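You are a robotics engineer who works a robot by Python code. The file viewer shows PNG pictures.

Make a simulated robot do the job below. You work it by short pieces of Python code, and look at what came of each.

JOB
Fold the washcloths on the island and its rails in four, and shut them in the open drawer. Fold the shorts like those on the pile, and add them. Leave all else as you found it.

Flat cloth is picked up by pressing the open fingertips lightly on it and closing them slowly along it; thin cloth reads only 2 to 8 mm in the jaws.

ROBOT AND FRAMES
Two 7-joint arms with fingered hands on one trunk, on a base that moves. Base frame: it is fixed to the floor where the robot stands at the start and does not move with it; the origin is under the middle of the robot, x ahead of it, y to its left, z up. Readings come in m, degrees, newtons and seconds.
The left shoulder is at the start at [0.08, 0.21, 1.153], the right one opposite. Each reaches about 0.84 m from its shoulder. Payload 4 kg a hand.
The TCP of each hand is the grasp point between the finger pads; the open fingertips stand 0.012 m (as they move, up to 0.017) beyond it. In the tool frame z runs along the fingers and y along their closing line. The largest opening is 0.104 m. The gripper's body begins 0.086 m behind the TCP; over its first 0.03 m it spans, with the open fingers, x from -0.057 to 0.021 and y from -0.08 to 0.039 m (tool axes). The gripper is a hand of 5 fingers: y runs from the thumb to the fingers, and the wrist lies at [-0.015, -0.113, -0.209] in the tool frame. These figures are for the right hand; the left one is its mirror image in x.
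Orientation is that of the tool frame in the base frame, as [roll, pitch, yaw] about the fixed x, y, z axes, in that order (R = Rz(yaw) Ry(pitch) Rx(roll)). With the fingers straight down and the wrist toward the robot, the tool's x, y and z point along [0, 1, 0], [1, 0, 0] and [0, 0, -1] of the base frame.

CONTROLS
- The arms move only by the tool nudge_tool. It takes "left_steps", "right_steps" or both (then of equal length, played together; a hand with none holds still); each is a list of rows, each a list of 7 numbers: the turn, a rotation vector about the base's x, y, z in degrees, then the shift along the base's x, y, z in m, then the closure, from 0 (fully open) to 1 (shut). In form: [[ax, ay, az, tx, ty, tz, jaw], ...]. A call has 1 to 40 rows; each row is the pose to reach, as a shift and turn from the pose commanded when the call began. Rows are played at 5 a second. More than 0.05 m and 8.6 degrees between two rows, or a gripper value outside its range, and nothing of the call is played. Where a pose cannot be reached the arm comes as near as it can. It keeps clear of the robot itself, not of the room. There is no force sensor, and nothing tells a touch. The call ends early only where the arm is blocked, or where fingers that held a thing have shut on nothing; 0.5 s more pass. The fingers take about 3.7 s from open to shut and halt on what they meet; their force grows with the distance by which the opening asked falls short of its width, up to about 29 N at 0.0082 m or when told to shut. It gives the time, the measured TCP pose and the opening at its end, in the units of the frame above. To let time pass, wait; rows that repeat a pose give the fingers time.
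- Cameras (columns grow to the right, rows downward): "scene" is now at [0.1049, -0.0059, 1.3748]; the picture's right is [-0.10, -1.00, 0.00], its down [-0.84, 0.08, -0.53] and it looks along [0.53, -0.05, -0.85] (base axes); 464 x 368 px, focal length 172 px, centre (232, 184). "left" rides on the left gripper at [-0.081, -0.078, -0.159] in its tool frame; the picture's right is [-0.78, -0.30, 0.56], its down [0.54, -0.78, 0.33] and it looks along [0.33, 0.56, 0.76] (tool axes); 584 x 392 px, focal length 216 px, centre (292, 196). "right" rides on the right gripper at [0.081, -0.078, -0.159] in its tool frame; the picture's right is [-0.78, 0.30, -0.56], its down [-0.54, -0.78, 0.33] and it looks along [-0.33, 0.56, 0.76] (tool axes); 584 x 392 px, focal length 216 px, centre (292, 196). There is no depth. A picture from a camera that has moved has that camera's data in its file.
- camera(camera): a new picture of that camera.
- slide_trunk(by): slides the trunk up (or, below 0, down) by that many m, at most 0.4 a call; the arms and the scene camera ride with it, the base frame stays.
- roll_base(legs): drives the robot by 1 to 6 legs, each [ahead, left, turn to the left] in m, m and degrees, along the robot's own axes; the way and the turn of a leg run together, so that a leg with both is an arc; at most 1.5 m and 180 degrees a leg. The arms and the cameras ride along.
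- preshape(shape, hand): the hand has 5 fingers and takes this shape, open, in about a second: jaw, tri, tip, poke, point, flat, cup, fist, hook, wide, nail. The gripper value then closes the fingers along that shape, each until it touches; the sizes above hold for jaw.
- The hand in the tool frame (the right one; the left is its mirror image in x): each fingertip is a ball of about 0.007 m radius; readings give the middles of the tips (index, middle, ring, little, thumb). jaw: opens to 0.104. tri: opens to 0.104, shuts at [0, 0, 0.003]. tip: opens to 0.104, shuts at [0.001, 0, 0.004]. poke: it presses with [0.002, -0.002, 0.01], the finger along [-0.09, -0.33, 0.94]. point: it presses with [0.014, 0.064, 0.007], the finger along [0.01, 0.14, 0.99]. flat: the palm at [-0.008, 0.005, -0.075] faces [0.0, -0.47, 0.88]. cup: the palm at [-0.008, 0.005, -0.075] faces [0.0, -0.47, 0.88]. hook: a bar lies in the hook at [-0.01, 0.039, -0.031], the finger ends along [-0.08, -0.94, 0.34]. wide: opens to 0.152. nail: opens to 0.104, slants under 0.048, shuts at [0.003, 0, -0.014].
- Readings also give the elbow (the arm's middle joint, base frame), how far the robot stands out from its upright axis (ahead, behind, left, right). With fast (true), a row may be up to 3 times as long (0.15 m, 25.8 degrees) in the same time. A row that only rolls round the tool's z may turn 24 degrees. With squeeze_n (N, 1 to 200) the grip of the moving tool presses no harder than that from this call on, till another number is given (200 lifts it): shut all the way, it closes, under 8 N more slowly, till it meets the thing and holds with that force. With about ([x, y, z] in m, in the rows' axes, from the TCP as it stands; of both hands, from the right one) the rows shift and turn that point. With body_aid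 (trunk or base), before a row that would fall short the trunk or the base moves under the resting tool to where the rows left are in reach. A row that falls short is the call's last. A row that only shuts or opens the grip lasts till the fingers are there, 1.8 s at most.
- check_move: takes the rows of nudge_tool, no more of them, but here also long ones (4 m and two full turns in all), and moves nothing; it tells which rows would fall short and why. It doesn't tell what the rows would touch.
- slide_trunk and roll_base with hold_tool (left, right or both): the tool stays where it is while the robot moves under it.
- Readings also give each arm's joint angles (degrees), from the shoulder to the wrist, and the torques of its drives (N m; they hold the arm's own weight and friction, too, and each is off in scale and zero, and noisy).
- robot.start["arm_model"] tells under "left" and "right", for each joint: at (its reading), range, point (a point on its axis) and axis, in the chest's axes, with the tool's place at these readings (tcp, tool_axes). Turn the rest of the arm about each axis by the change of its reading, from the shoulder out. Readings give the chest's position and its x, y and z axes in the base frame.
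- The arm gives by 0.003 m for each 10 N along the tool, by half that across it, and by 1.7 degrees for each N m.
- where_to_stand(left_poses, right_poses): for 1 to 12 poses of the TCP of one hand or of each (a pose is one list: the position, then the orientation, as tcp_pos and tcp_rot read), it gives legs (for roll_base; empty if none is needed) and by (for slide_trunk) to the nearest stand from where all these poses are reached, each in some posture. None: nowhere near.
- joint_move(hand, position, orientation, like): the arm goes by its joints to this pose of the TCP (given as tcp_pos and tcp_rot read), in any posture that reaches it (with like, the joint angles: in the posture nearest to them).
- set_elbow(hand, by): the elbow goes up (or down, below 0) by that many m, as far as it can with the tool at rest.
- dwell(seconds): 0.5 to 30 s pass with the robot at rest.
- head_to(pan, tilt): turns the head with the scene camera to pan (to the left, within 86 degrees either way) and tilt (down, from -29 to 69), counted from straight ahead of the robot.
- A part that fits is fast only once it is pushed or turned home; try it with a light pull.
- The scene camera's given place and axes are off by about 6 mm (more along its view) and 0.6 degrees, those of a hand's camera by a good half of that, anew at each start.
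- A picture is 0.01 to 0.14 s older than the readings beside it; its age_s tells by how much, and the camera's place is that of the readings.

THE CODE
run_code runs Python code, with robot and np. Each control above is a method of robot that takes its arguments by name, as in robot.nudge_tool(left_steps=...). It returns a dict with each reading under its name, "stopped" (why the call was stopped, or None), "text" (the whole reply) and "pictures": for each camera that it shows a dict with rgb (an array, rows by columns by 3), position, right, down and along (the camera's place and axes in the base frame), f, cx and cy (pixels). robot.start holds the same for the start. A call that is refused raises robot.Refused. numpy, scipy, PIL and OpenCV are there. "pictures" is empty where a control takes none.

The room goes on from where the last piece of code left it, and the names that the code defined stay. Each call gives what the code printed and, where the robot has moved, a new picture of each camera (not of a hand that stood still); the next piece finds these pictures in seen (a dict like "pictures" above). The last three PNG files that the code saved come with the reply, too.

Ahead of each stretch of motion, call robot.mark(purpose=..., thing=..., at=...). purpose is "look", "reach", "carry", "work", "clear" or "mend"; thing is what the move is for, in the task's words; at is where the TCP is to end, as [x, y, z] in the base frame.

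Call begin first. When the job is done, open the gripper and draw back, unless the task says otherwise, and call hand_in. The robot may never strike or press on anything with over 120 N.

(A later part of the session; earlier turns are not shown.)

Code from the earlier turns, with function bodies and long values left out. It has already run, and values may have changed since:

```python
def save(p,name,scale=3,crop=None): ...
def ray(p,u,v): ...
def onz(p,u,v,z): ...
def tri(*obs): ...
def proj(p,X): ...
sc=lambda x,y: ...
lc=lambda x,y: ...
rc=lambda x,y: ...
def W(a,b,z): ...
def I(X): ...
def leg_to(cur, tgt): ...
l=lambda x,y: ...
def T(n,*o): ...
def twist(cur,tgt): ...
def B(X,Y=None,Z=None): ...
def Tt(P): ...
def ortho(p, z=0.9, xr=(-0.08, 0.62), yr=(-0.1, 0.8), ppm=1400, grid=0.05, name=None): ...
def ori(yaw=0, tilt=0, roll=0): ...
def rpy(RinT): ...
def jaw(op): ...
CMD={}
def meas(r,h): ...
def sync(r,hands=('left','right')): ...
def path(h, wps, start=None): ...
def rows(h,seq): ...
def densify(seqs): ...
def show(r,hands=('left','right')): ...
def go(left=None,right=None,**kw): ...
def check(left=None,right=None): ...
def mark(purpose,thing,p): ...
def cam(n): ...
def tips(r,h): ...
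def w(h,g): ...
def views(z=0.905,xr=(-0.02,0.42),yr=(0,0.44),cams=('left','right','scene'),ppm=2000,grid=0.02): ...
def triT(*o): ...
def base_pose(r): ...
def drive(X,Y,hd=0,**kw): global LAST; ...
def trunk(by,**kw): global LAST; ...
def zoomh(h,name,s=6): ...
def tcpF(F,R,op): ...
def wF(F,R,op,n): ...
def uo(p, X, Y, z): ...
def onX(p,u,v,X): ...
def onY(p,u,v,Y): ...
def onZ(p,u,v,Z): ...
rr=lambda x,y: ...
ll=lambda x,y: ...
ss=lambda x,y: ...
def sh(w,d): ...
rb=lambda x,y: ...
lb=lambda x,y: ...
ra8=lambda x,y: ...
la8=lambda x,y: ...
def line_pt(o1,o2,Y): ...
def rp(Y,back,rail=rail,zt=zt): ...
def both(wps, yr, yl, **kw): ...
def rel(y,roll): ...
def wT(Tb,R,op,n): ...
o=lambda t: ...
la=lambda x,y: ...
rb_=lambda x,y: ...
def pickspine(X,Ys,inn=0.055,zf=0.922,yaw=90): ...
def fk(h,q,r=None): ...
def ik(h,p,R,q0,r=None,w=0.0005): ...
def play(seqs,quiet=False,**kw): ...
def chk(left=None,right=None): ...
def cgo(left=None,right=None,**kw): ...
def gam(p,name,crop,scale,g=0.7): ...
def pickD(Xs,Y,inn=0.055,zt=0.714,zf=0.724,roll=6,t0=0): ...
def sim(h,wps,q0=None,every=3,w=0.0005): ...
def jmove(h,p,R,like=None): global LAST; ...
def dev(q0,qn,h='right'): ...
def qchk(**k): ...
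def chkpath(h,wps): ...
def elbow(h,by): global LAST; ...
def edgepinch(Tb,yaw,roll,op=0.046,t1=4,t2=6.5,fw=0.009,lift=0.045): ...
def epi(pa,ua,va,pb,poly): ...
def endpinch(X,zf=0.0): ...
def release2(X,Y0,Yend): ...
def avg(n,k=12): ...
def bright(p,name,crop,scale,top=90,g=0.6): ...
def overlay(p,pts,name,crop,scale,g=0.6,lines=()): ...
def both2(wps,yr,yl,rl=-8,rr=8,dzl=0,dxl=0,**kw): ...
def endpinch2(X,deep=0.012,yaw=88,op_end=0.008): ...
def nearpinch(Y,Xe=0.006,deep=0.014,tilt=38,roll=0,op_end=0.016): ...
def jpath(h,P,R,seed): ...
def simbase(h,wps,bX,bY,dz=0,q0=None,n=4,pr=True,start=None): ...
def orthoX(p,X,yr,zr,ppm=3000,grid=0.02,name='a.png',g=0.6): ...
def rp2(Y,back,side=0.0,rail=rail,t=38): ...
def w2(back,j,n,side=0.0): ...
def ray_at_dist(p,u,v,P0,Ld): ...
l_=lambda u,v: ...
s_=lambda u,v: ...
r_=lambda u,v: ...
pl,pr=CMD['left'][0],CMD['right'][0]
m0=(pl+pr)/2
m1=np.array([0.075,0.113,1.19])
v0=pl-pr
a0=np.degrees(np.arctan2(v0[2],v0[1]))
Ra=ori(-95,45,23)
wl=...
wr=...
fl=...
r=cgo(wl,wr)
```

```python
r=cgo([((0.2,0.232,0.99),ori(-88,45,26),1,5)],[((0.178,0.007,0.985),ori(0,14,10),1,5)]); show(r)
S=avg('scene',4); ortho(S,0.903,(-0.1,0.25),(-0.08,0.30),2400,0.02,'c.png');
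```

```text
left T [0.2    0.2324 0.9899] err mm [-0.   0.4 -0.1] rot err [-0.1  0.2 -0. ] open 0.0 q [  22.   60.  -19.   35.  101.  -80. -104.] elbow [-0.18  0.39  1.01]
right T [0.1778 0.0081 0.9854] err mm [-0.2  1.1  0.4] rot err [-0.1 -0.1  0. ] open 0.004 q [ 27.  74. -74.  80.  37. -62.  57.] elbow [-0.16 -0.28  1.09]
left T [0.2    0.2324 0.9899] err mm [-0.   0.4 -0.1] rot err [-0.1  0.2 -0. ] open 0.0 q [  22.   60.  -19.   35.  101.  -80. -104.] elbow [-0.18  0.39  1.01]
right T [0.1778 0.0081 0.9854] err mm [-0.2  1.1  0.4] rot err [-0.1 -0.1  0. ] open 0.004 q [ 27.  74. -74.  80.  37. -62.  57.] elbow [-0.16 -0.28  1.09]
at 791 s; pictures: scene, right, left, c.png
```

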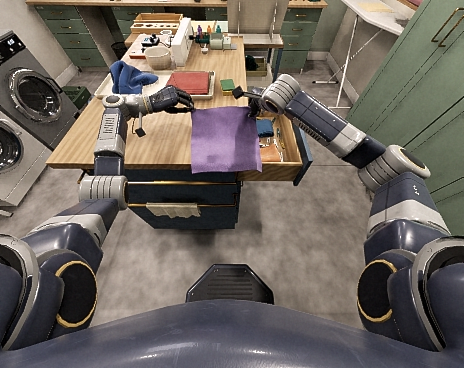

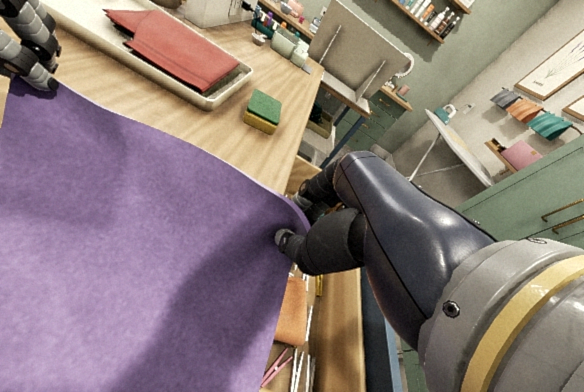

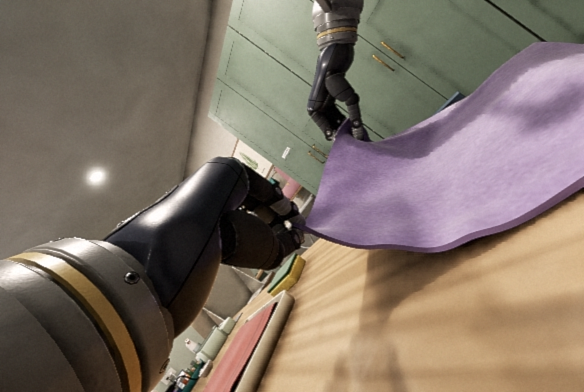

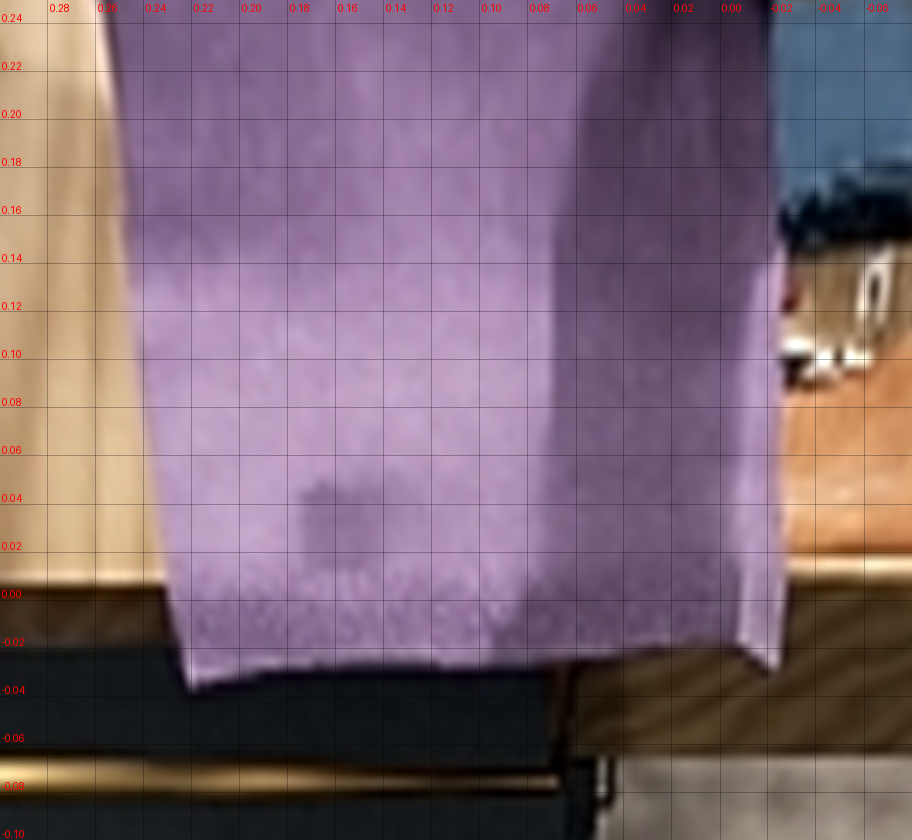

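```python
mark('work','purple washcloth, first fold',(0.02,-0.005,0.945))
wl=[((0.21,0.24,0.988),ori(-86,45,26),1,2),((0.135,0.236,1.01),ori(-100,32,20),1,5),((0.06,0.228,0.992),ori(-114,17,14),1,5),((0.005,0.222,0.952),ori(-124,7,11),1,5)]
wr=[((0.181,0.015,0.984),ori(0,14,10),1,2),((0.125,0.01,0.995),ori(0,20,9),1,5),((0.07,0.002,0.978),ori(0,26,8),1,5),((0.028,-0.004,0.945),ori(0,31,8),1,5)]
r=cgo(wl,wr); show(r)
views(0.903,(-0.1,0.2),(-0.08,0.30),ppm=2600)
```

```text
left T [0.005  0.2224 0.9521] err mm [-0.   0.4  0.1] rot err [ 0.1  0.1 -0.1] open 0.0 q [  34.   65.  -54.   68.   98. -106.  -94.] elbow [-0.2   0.45  1.04]
right T [ 0.0269 -0.0028  0.9458] err mm [-1.1  1.2  0.8] rot err [0.  0.3 0. ] open 0.004 q [  49.   55. -100.  119.   -8.  -69.   78.] elbow [-0.26 -0.33  1.01]
left T [0.005  0.2224 0.9521] err mm [-0.   0.4  0.1] rot err [ 0.1  0.1 -0.1] open 0.0 q [  34.   65.  -54.   68.   98. -106.  -94.] elbow [-0.2   0.45  1.04]
right T [ 0.0269 -0.0028  0.9458] err mm [-1.1  1.2  0.8] rot err [0.  0.3 0. ] open 0.004 q [  49.   55. -100.  119.   -8.  -69.   78.] elbow [-0.26 -0.33  1.01]
at 795 s; pictures: scene, right, left, a.png, b.png, c.png
```

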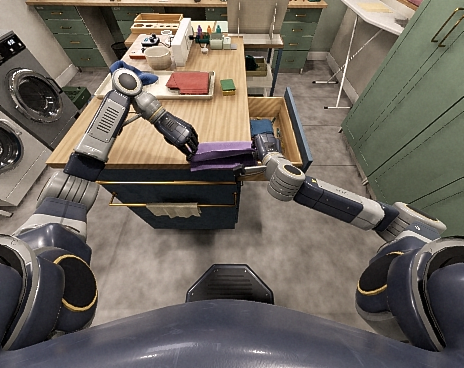

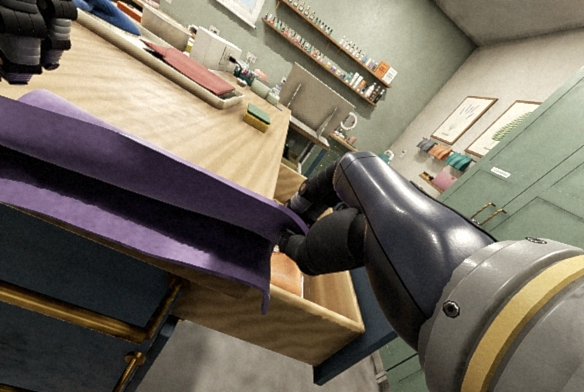

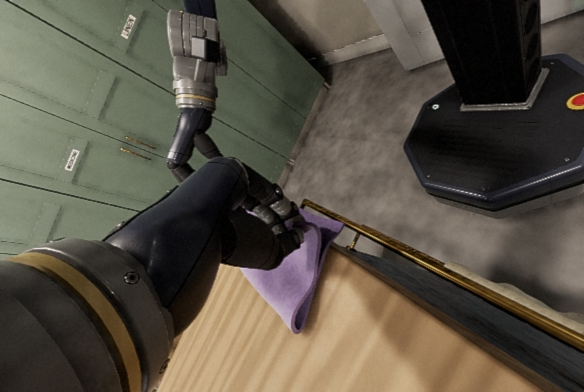

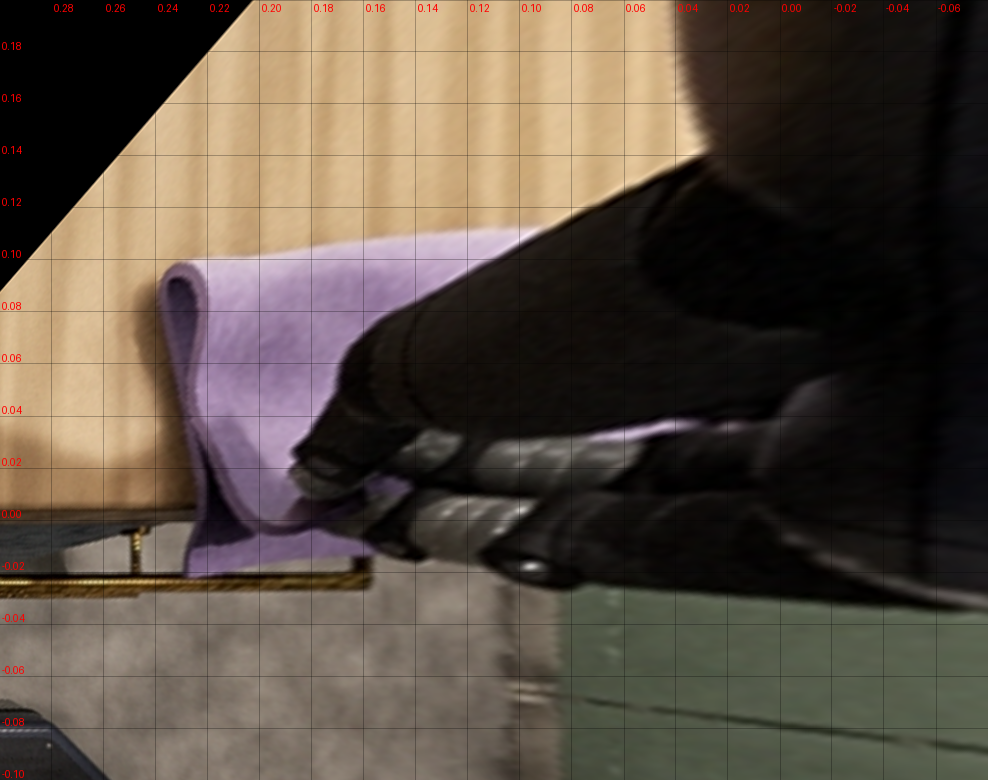

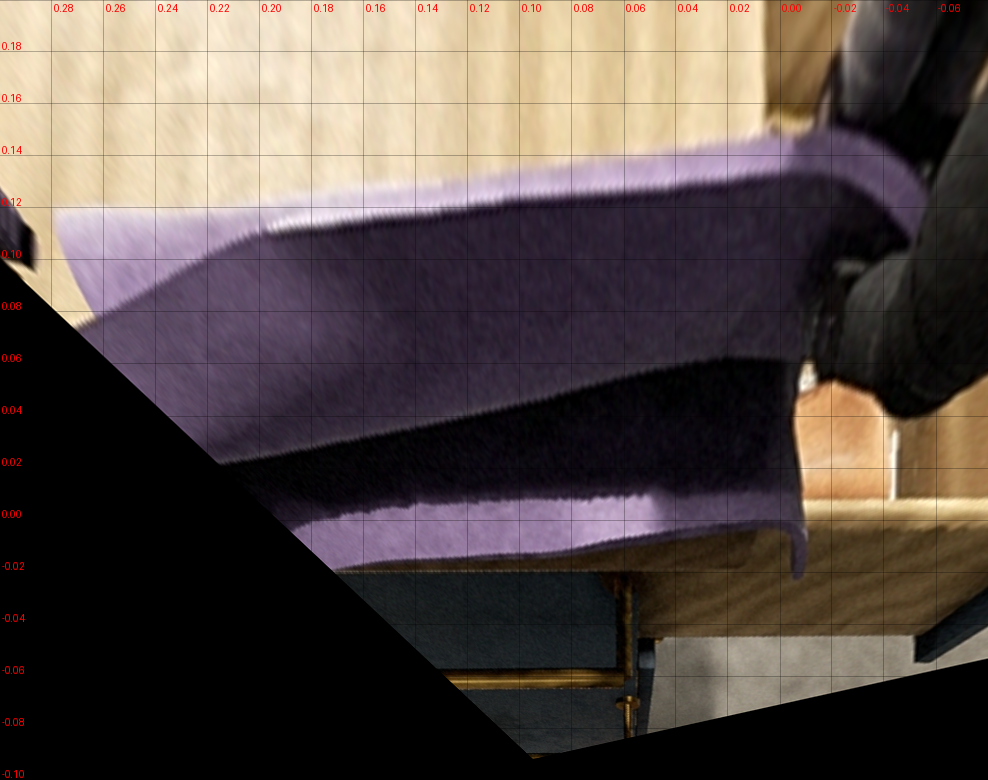

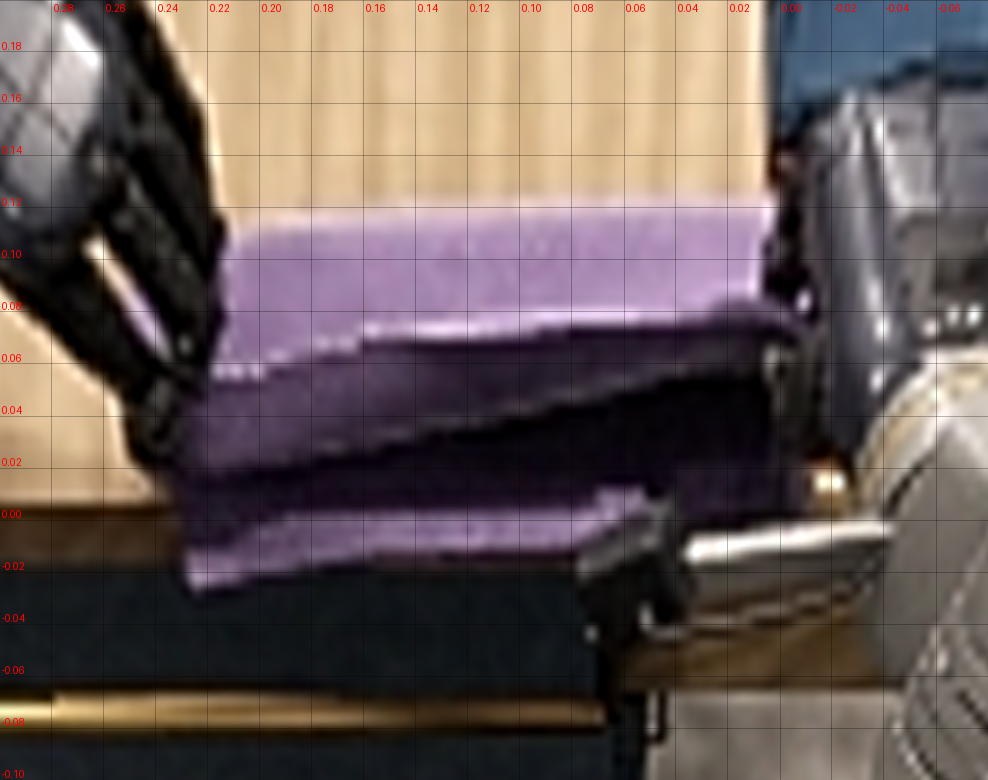

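```python
Rl=ori(-126,6,10); Rr_=ori(0,34,8)
wl=[((-0.012,0.223,0.926),Rl,1,4),((-0.018,0.221,0.924),Rl,jaw(0.02),3),((-0.022,0.221,0.928),Rl,jaw(0.03),3),((-0.026,0.225,0.955),Rl,jaw(0.034),4),((-0.02,0.28,1.0),ori(-90,15,5),jaw(0.04),6),((-0.02,0.39,1.03),ori(-25,22,-6),jaw(0.05),9)]
wr=[((0.021,-0.005,0.922),Rr_,1,4),wT((0.014,-0.004,0.919),Rr_,0.02,3),wT((0.006,-0.004,0.919),Rr_,0.034,3),wT((-0.03,-0.006,0.921),Rr_,0.04,4),((-0.015,-0.04,0.975),ori(15,30,6),jaw(0.05),6),((0.03,-0.075,0.985),ori(45,30,2),jaw(0.056),9)]
mark('clear','purple washcloth, first fold',wr[-1][0])
r=cgo(wl,wr); show(r)
views(0.906,(-0.08,0.18),(-0.07,0.29),ppm=2800)
```

```text
left T [-0.0207  0.3904  1.0303] err mm [-0.7  0.4  0.3] rot err [-0.1  0.1  0.2] open 0.0493 q [ 81.  50. -52. 108.  80. -77. -18.] elbow [-0.39  0.51  0.98]
right T [ 0.0291 -0.0742  0.9852] err mm [-0.9  0.8  0.2] rot err [-0.  -0.2  0.1] open 0.055 q [  66.  101. -114.  105.   22.   11.   71.] elbow [-0.31 -0.4   1.24]
left T [-0.0207  0.3904  1.0303] err mm [-0.7  0.4  0.3] rot err [-0.1  0.1  0.2] open 0.0493 q [ 81.  50. -52. 108.  80. -77. -18.] elbow [-0.39  0.51  0.98]
right T [ 0.0291 -0.0742  0.9852] err mm [-0.9  0.8  0.2] rot err [-0.  -0.2  0.1] open 0.055 q [  66.  101. -114.  105.   22.   11.   71.] elbow [-0.31 -0.4   1.24]
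at 802 s; pictures: scene, right, left, a.png, b.png, c.png
```

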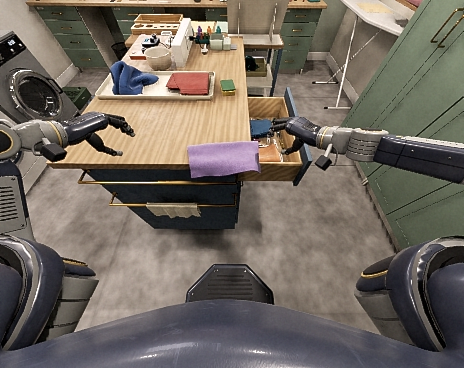

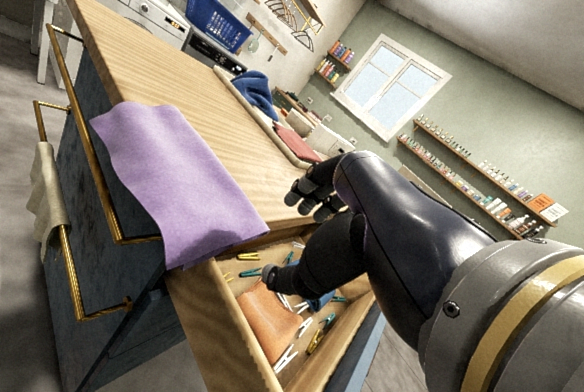

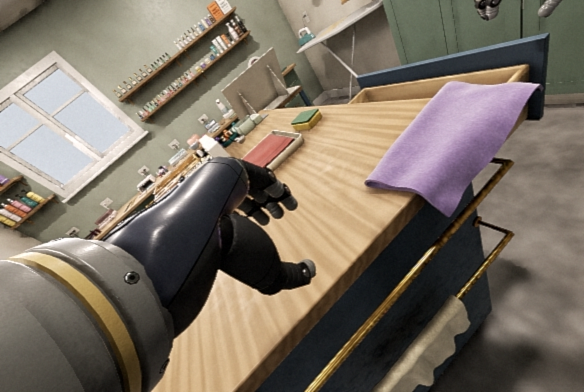

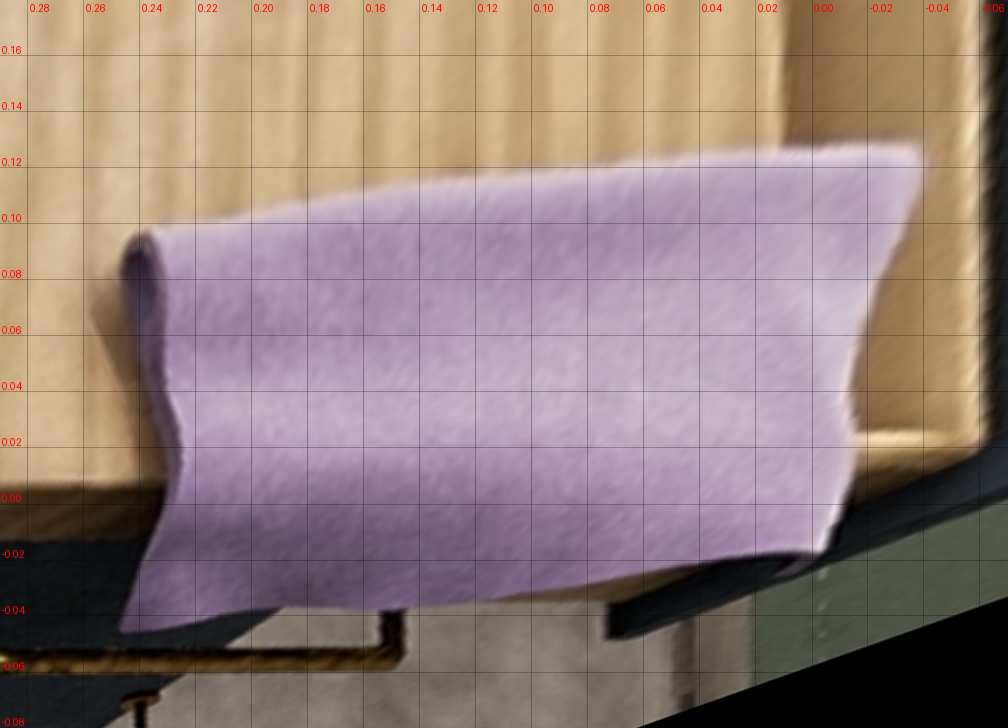

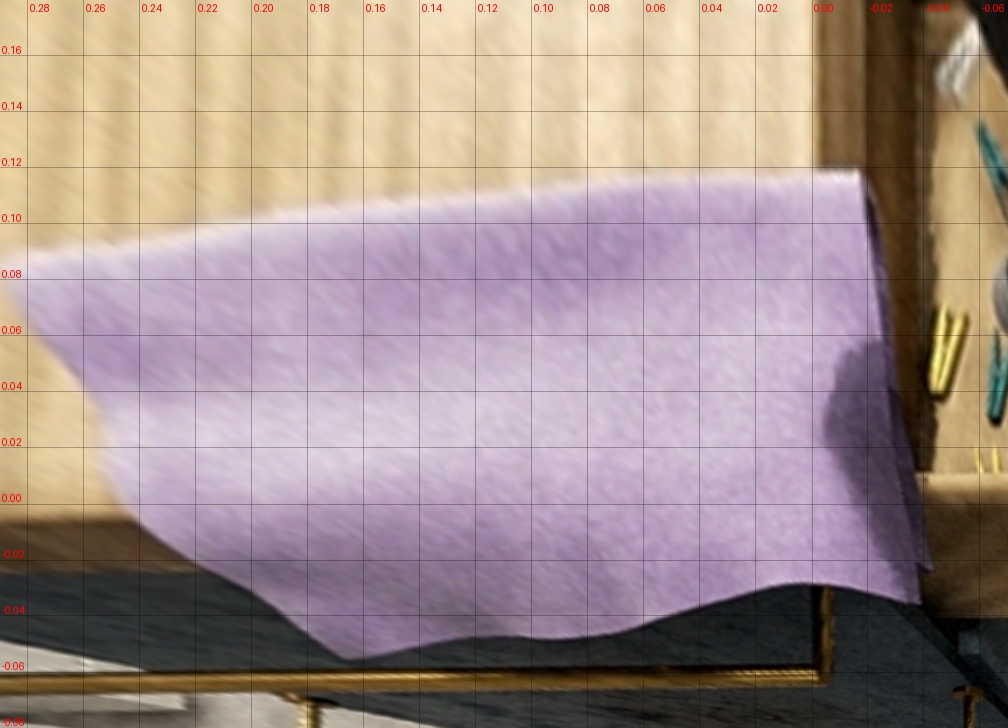

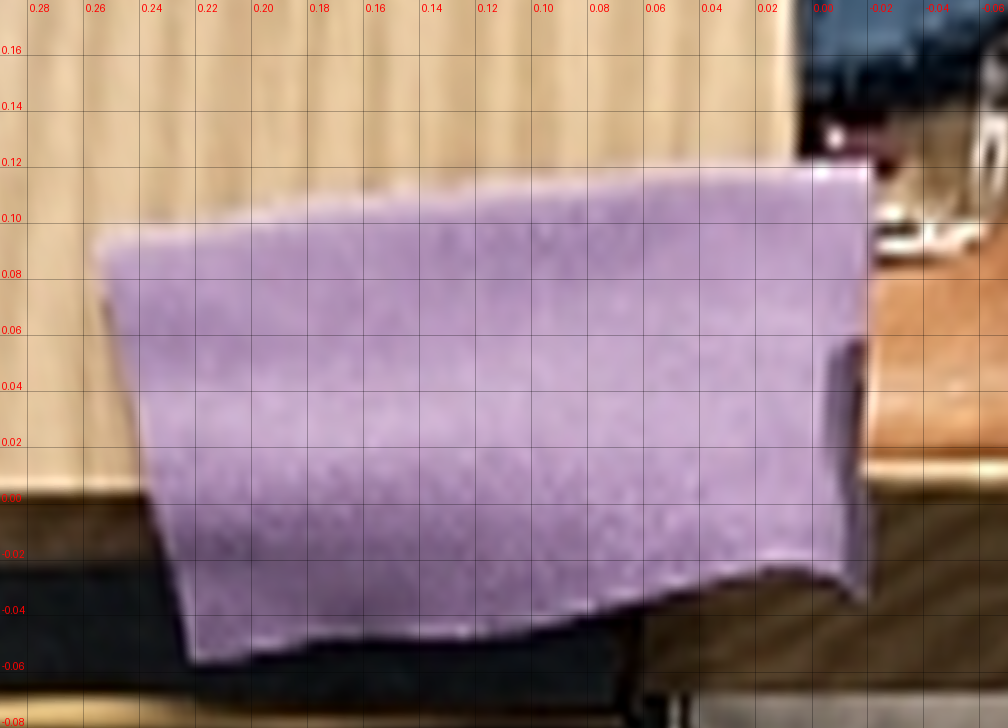

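```python
L=avg('left',8); Rr=avg('right',8); S=avg('scene',8)
gam(L,'l.png',(355,140,495,230),8,0.5); gam(Rr,'r.png',(80,90,280,280),5.5,0.55)
print('TL',triT((L,447,217),(S,*proj(S,B(-0.056,0.222,0.906))),(Rr,*proj(Rr,B(-0.055,0.166,0.906)))))
for Y in (0.16,0.12,0.08):
    print(Y,epi(S,*proj(S,B(-0.047 if Y>0.1 else -0.038,Y,0.906)),Rr,[proj(Rr,B(x,y,0.906)) for x,y in [(-0.055,0.166),(-0.047,0.12),(-0.047,0.08),(-0.04,0.04),(-0.029,0.0),(-0.035,-0.038)]]))
```

```text
TL (array([-0.033,  0.23 ,  0.871]), [0.0063, 0.0017, 0.0068])
0.16 (array([-0.055,  0.158,  0.913]), 0.0028)
0.12 (array([-0.068,  0.118,  0.936]), 0.0)
0.08 (array([-0.077,  0.08 ,  0.959]), 0.0008)
at 802 s; pictures: l.png, r.png
```

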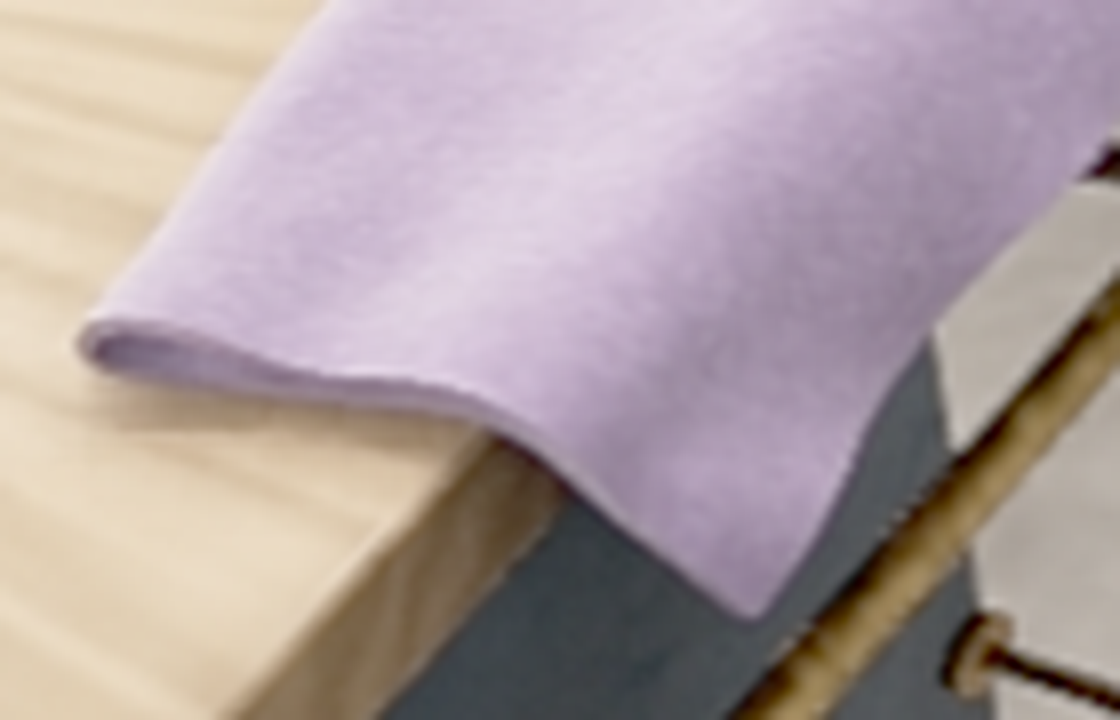

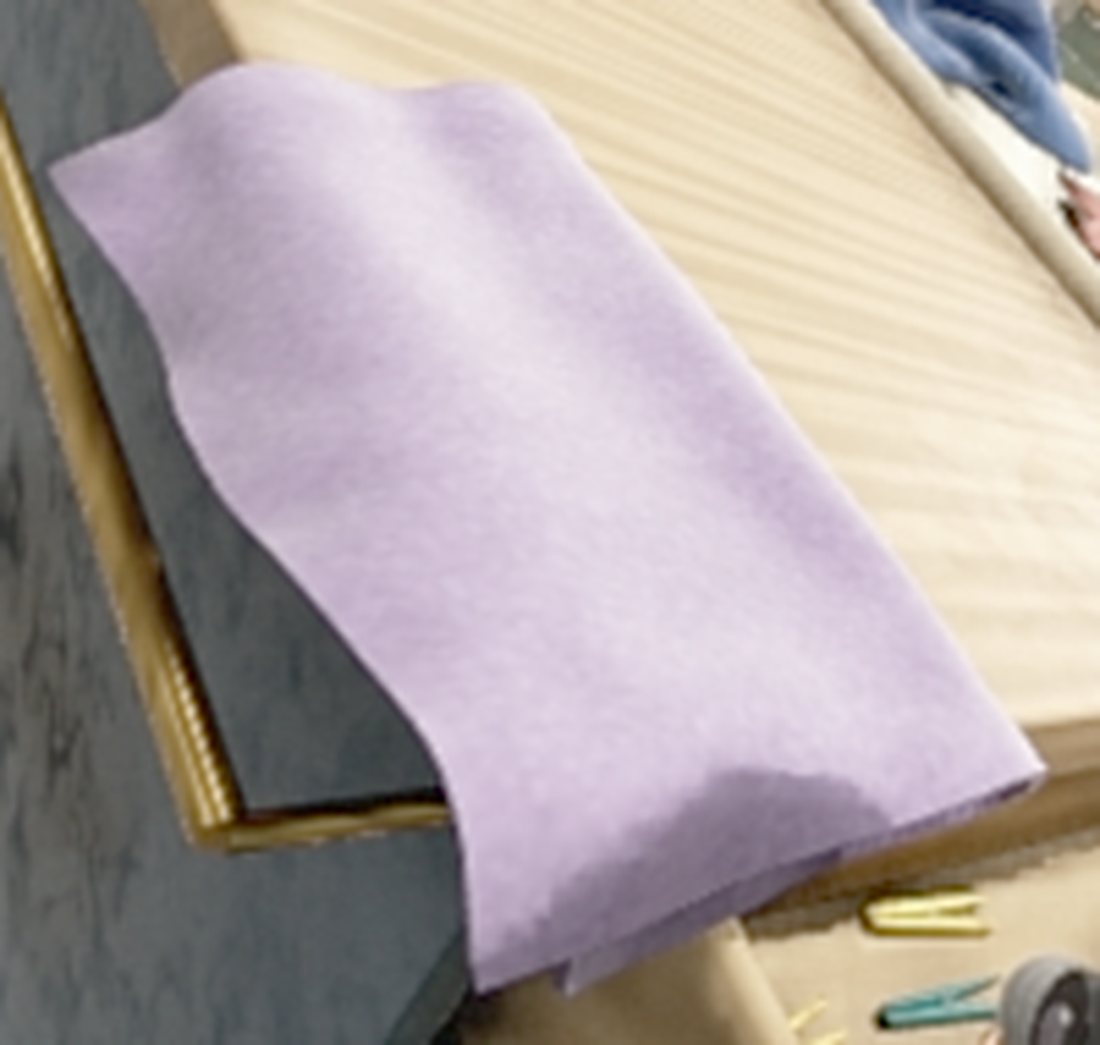

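```python
Rl=ori(0,44,-11); Rr_=ori(0,44,11); YL,YR=0.206,0.022
wl=[((-0.05,0.31,0.99),ori(-8,32,-9),jaw(0.05),6),((-0.06,0.23,0.93),ori(0,42,-11),jaw(0.056),6),wT((-0.062,YL,0.86),Rl,0.06,4),wT((-0.022,YL,0.858),Rl,0.06,4)]
wr=[((-0.01,-0.05,0.98),ori(18,32,6),jaw(0.05),6),((-0.045,0.0,0.94),ori(2,41,10),jaw(0.05),6),wT((-0.056,YR,0.881),Rr_,0.05,4),wT((-0.018,YR,0.879),Rr_,0.05,4)]
mark('mend','purple washcloth, even the upper layer',(-0.025,YL,0.902))
r=cgo(wl,wr); show(r)
L=avg('left',4); Rr=avg('right',4); gam(L,'l.png',(220,120,584,330),3.2,0.5); gam(Rr,'r.png',(0,100,364,330),3.2,0.55)
```

```text
left T [0.0024 0.2066 0.889 ] err mm [-0.2 -0.   3.2] rot err [ 0.  -0.5  0.1] open 0.06 q [ 84. -46. -51. 114.  52. -46. -84.] elbow [-0.45  0.07  0.98]
right T [0.0026 0.0223 0.9042] err mm [-0.4  0.9  0.9] rot err [ 0.1 -0.1  0. ] open 0.0505 q [  66.   34. -120.  113.  -48.  -54.   86.] elbow [-0.36 -0.3   0.93]
left T [0.0024 0.2066 0.889 ] err mm [-0.2 -0.   3.2] rot err [ 0.  -0.5  0.1] open 0.06 q [ 84. -46. -51. 114.  52. -46. -84.] elbow [-0.45  0.07  0.98]
right T [0.0026 0.0223 0.9042] err mm [-0.4  0.9  0.9] rot err [ 0.1 -0.1  0. ] open 0.0505 q [  66.   34. -120.  113.  -48.  -54.   86.] elbow [-0.36 -0.3   0.93]
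at 807 s; pictures: scene, right, left, l.png, r.png
```

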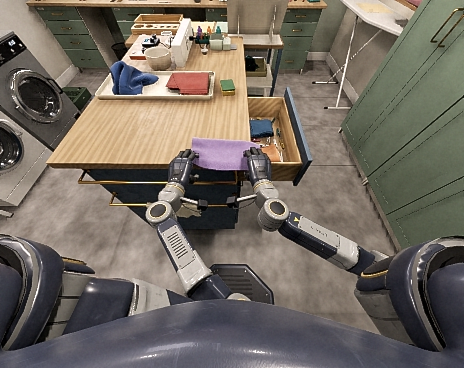

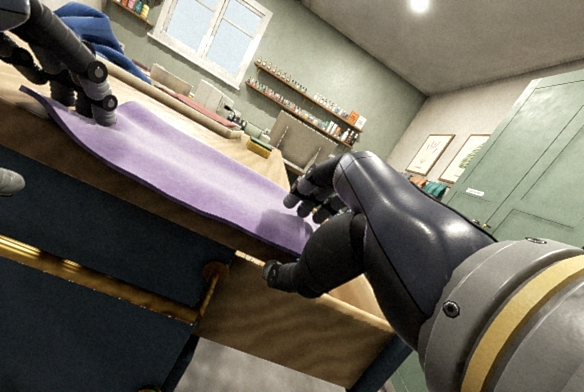

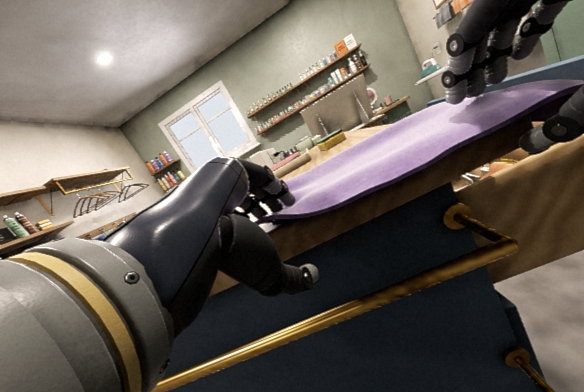

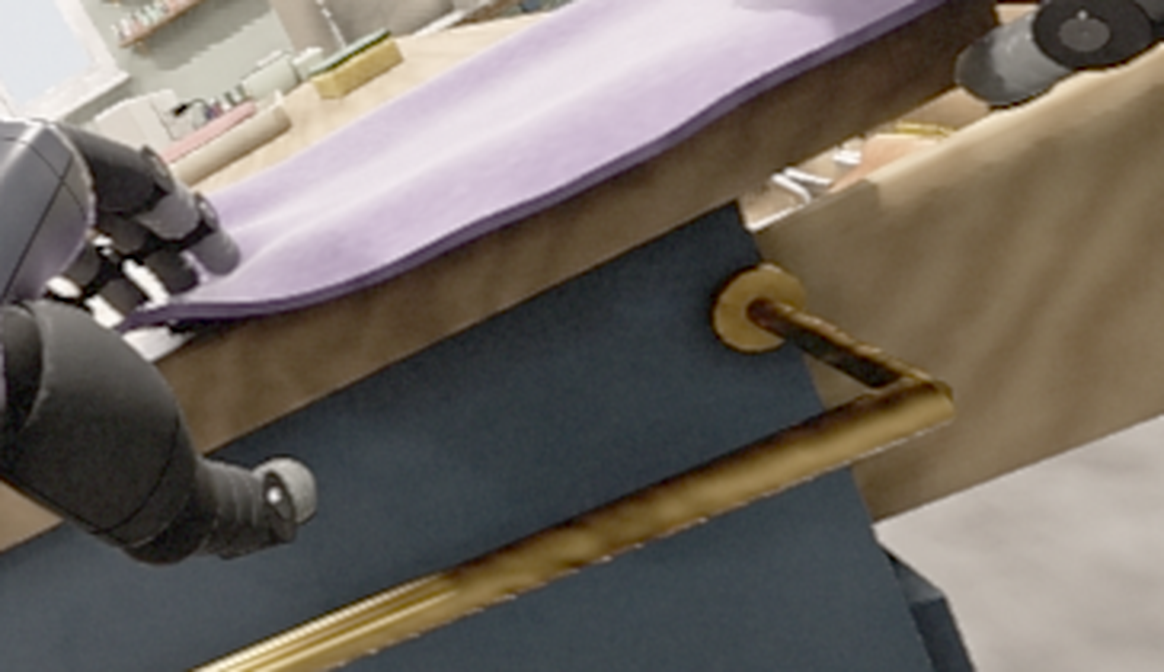

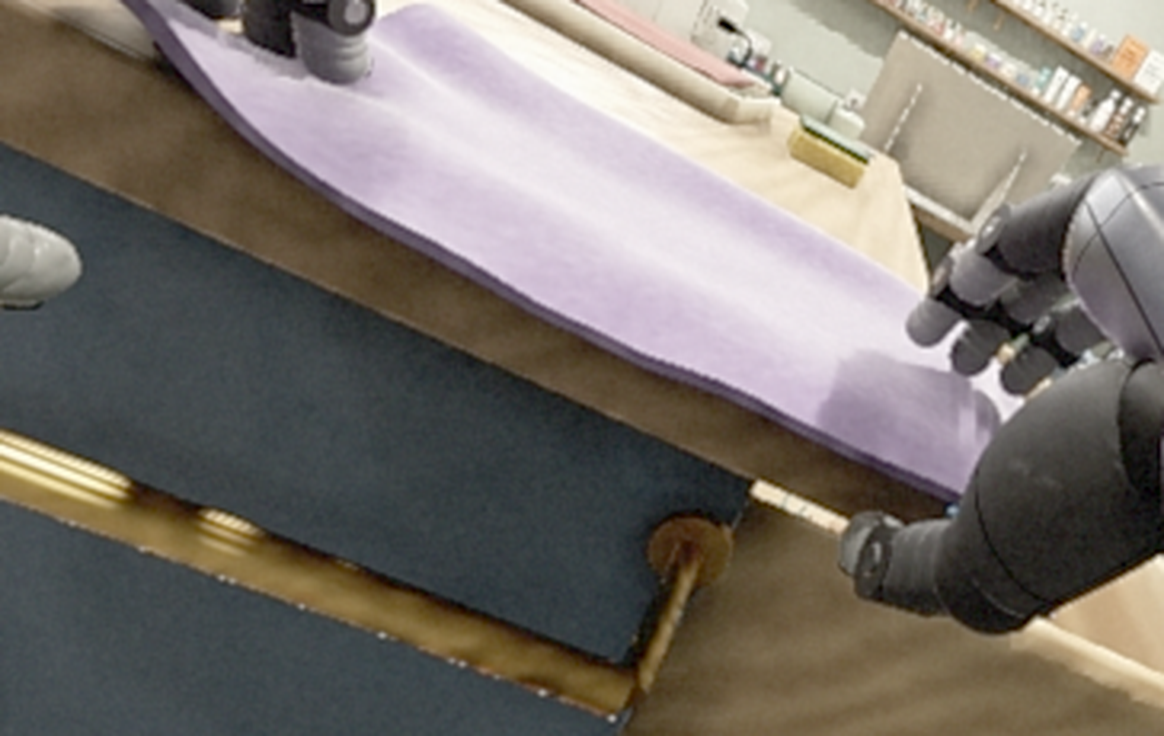

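```python
views(0.905,(-0.08,0.18),(-0.07,0.29),ppm=2800); print(tips(r,'left').round(3),tips(r,'right').round(3))
```

```text
[[ 0.031  0.2    0.912]
 [ 0.035  0.217  0.913]
 [ 0.033  0.234  0.913]
 [ 0.028  0.251  0.919]
 [-0.022  0.206  0.86 ]] [[ 0.027  0.028  0.925]
 [ 0.029  0.012  0.922]
 [ 0.03  -0.005  0.924]
 [ 0.025 -0.023  0.931]
 [-0.019  0.023  0.879]]
at 807 s; pictures: a.png, b.png, c.png
```

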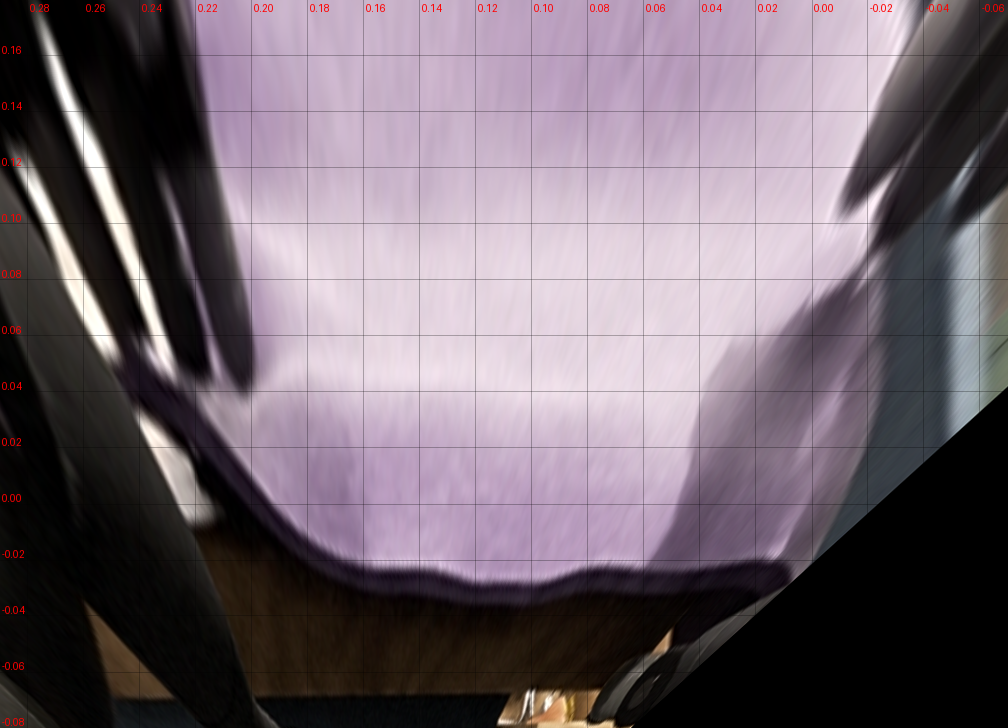

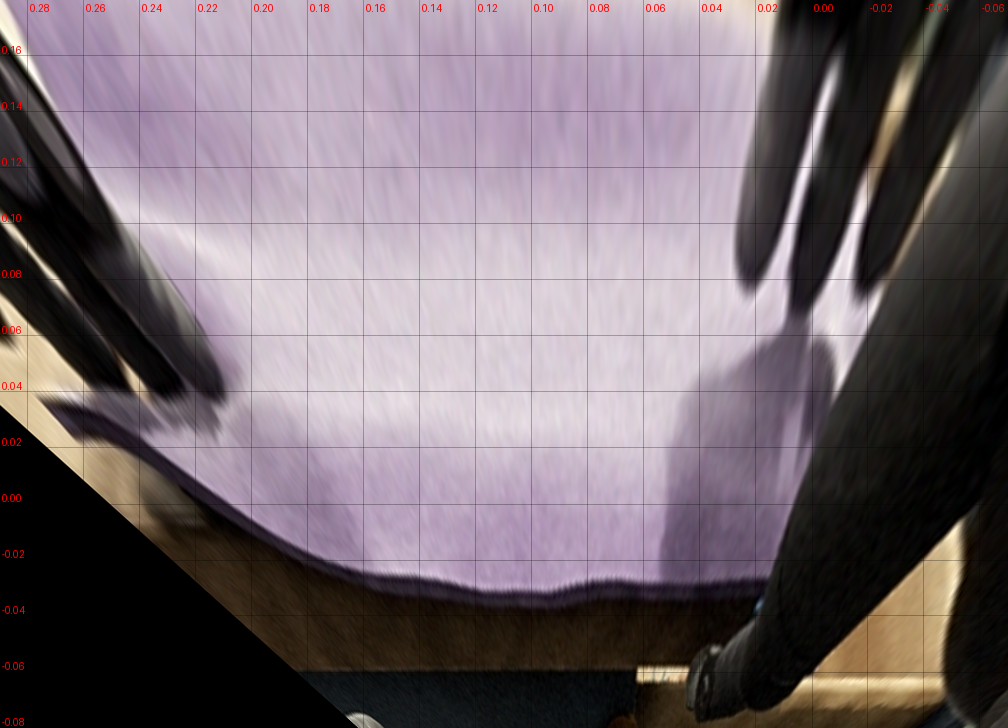

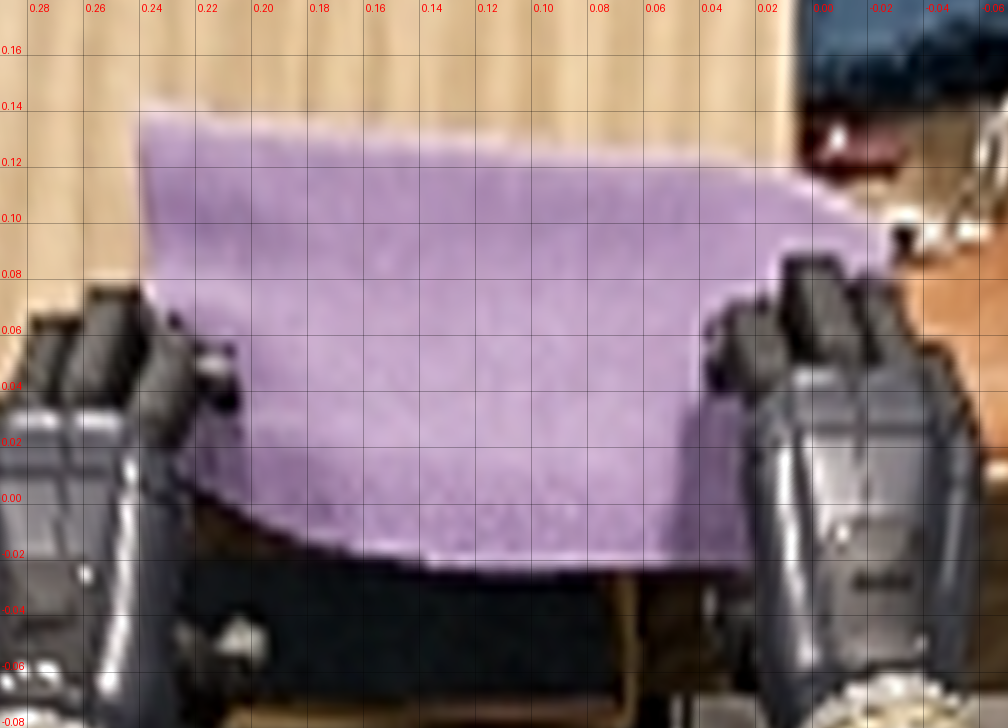

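```python
wl=[wF((0.021,YL,0.9132),Rl,0.056,3),wT((-0.016,YL,0.882),Rl,0.046,3),wT((-0.009,YL,0.898),Rl,0.022,4),wT((-0.008,YL,0.905),Rl,0.003,4),(None,None,1,2),(None,None,1,1)]
wr=[wT((-0.016,YR,0.880),Rr_,0.05,3),wT((-0.014,YR,0.884),Rr_,0.044,3),wT((-0.012,YR,0.896),Rr_,0.022,4),wT((-0.012,YR,0.903),Rr_,0.003,4),(None,None,1,2),(None,None,1,1)]
r=cgo(wl,wr,squeeze_n=12); show(r)
r=cgo([((0.004,YL,0.935),ori(0,40,-11),1,3)],[((0.001,YR,0.935),ori(0,40,11),1,3)]); show(r)
L=avg('left',4); Rr=avg('right',4); gam(L,'l.png',(220,120,584,330),3.2,0.5); gam(Rr,'r.png',(0,100,364,330),3.2,0.55)
```

```text
left T [-0.0046  0.206   0.9132] err mm [-0.7 -0.6  0.2] rot err [0.1 0.  0.1] open 0.0063 q [ 84. -48. -53. 119.  45. -48. -80.] elbow [-0.45  0.06  0.98]
right T [-0.0085  0.0225  0.9122] err mm [-0.6  1.1  1.2] rot err [0.1 0.  0. ] open 0.004 q [  67.   34. -122.  116.  -48.  -56.   85.] elbow [-0.36 -0.3   0.93]
left T [-0.0046  0.206   0.9132] err mm [-0.7 -0.6  0.2] rot err [0.1 0.  0.1] open 0.0063 q [ 84. -48. -53. 119.  45. -48. -80.] elbow [-0.45  0.06  0.98]
right T [-0.0085  0.0225  0.9122] err mm [-0.6  1.1  1.2] rot err [0.1 0.  0. ] open 0.004 q [  67.   34. -122.  116.  -48.  -56.   85.] elbow [-0.36 -0.3   0.93]
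left T [0.003  0.2059 0.9346] err mm [-1.  -0.1 -0.4] rot err [0.1 0.  0. ] open 0.006 q [ 88. -49. -62. 122.  29. -51. -67.] elbow [-0.44  0.06  0.98]
right T [0.0009 0.0231 0.9356] err mm [-0.1  1.1  0.6] rot err [ 0.1 -0.1 -0.1] open 0.004 q [  60.   34. -110.  119.  -34.  -59.   74.] elbow [-0.34 -0.29  0.93]
left T [0.003  0.2059 0.9346] err mm [-1.  -0.1 -0.4] rot err [0.1 0.  0. ] open 0.006 q [ 88. -49. -62. 122.  29. -51. -67.] elbow [-0.44  0.06  0.98]
right T [0.0009 0.0231 0.9356] err mm [-0.1  1.1  0.6] rot err [ 0.1 -0.1 -0.1] open 0.004 q [  60.   34. -110.  119.  -34.  -59.   74.] elbow [-0.34 -0.29  0.93]
at 813 s; pictures: scene, right, left, l.png, r.png
```

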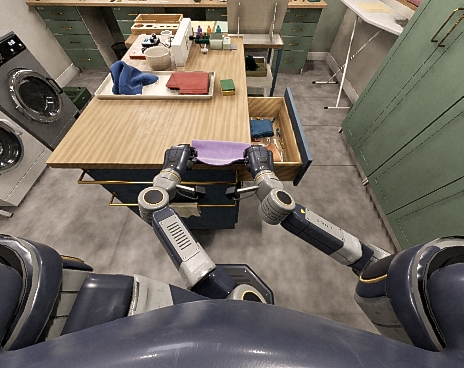

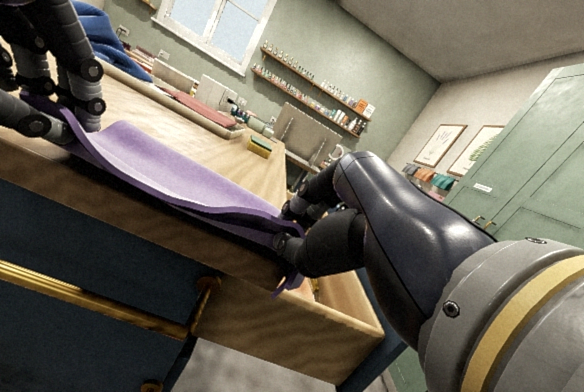

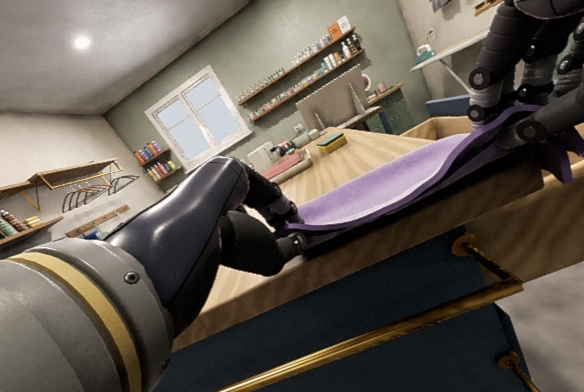

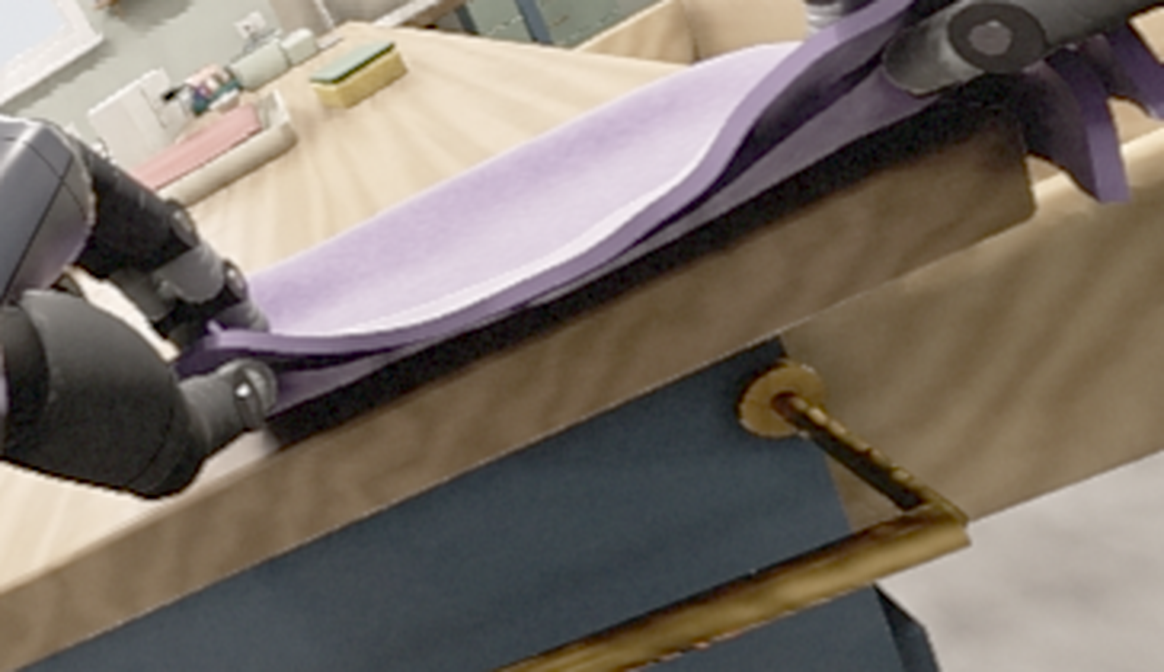

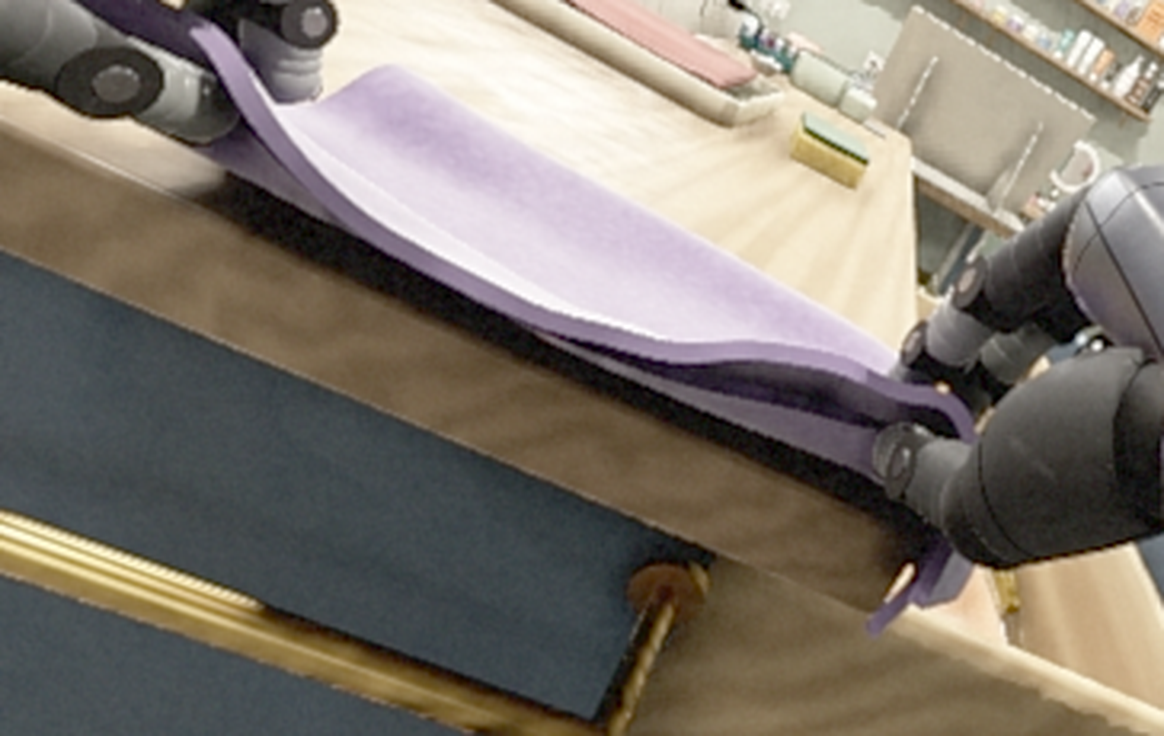

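```python
L=avg('left',10); Rr=avg('right',10)
bright(L,'l.png',(380,100,584,230),6,200,0.5); bright(Rr,'r.png',(130,180,330,300),6,200,0.5); bright(L,'l2.png',(260,200,390,270),9,200,0.5)
```

```text
at 813 s; pictures: l.png, r.png, l2.png
```

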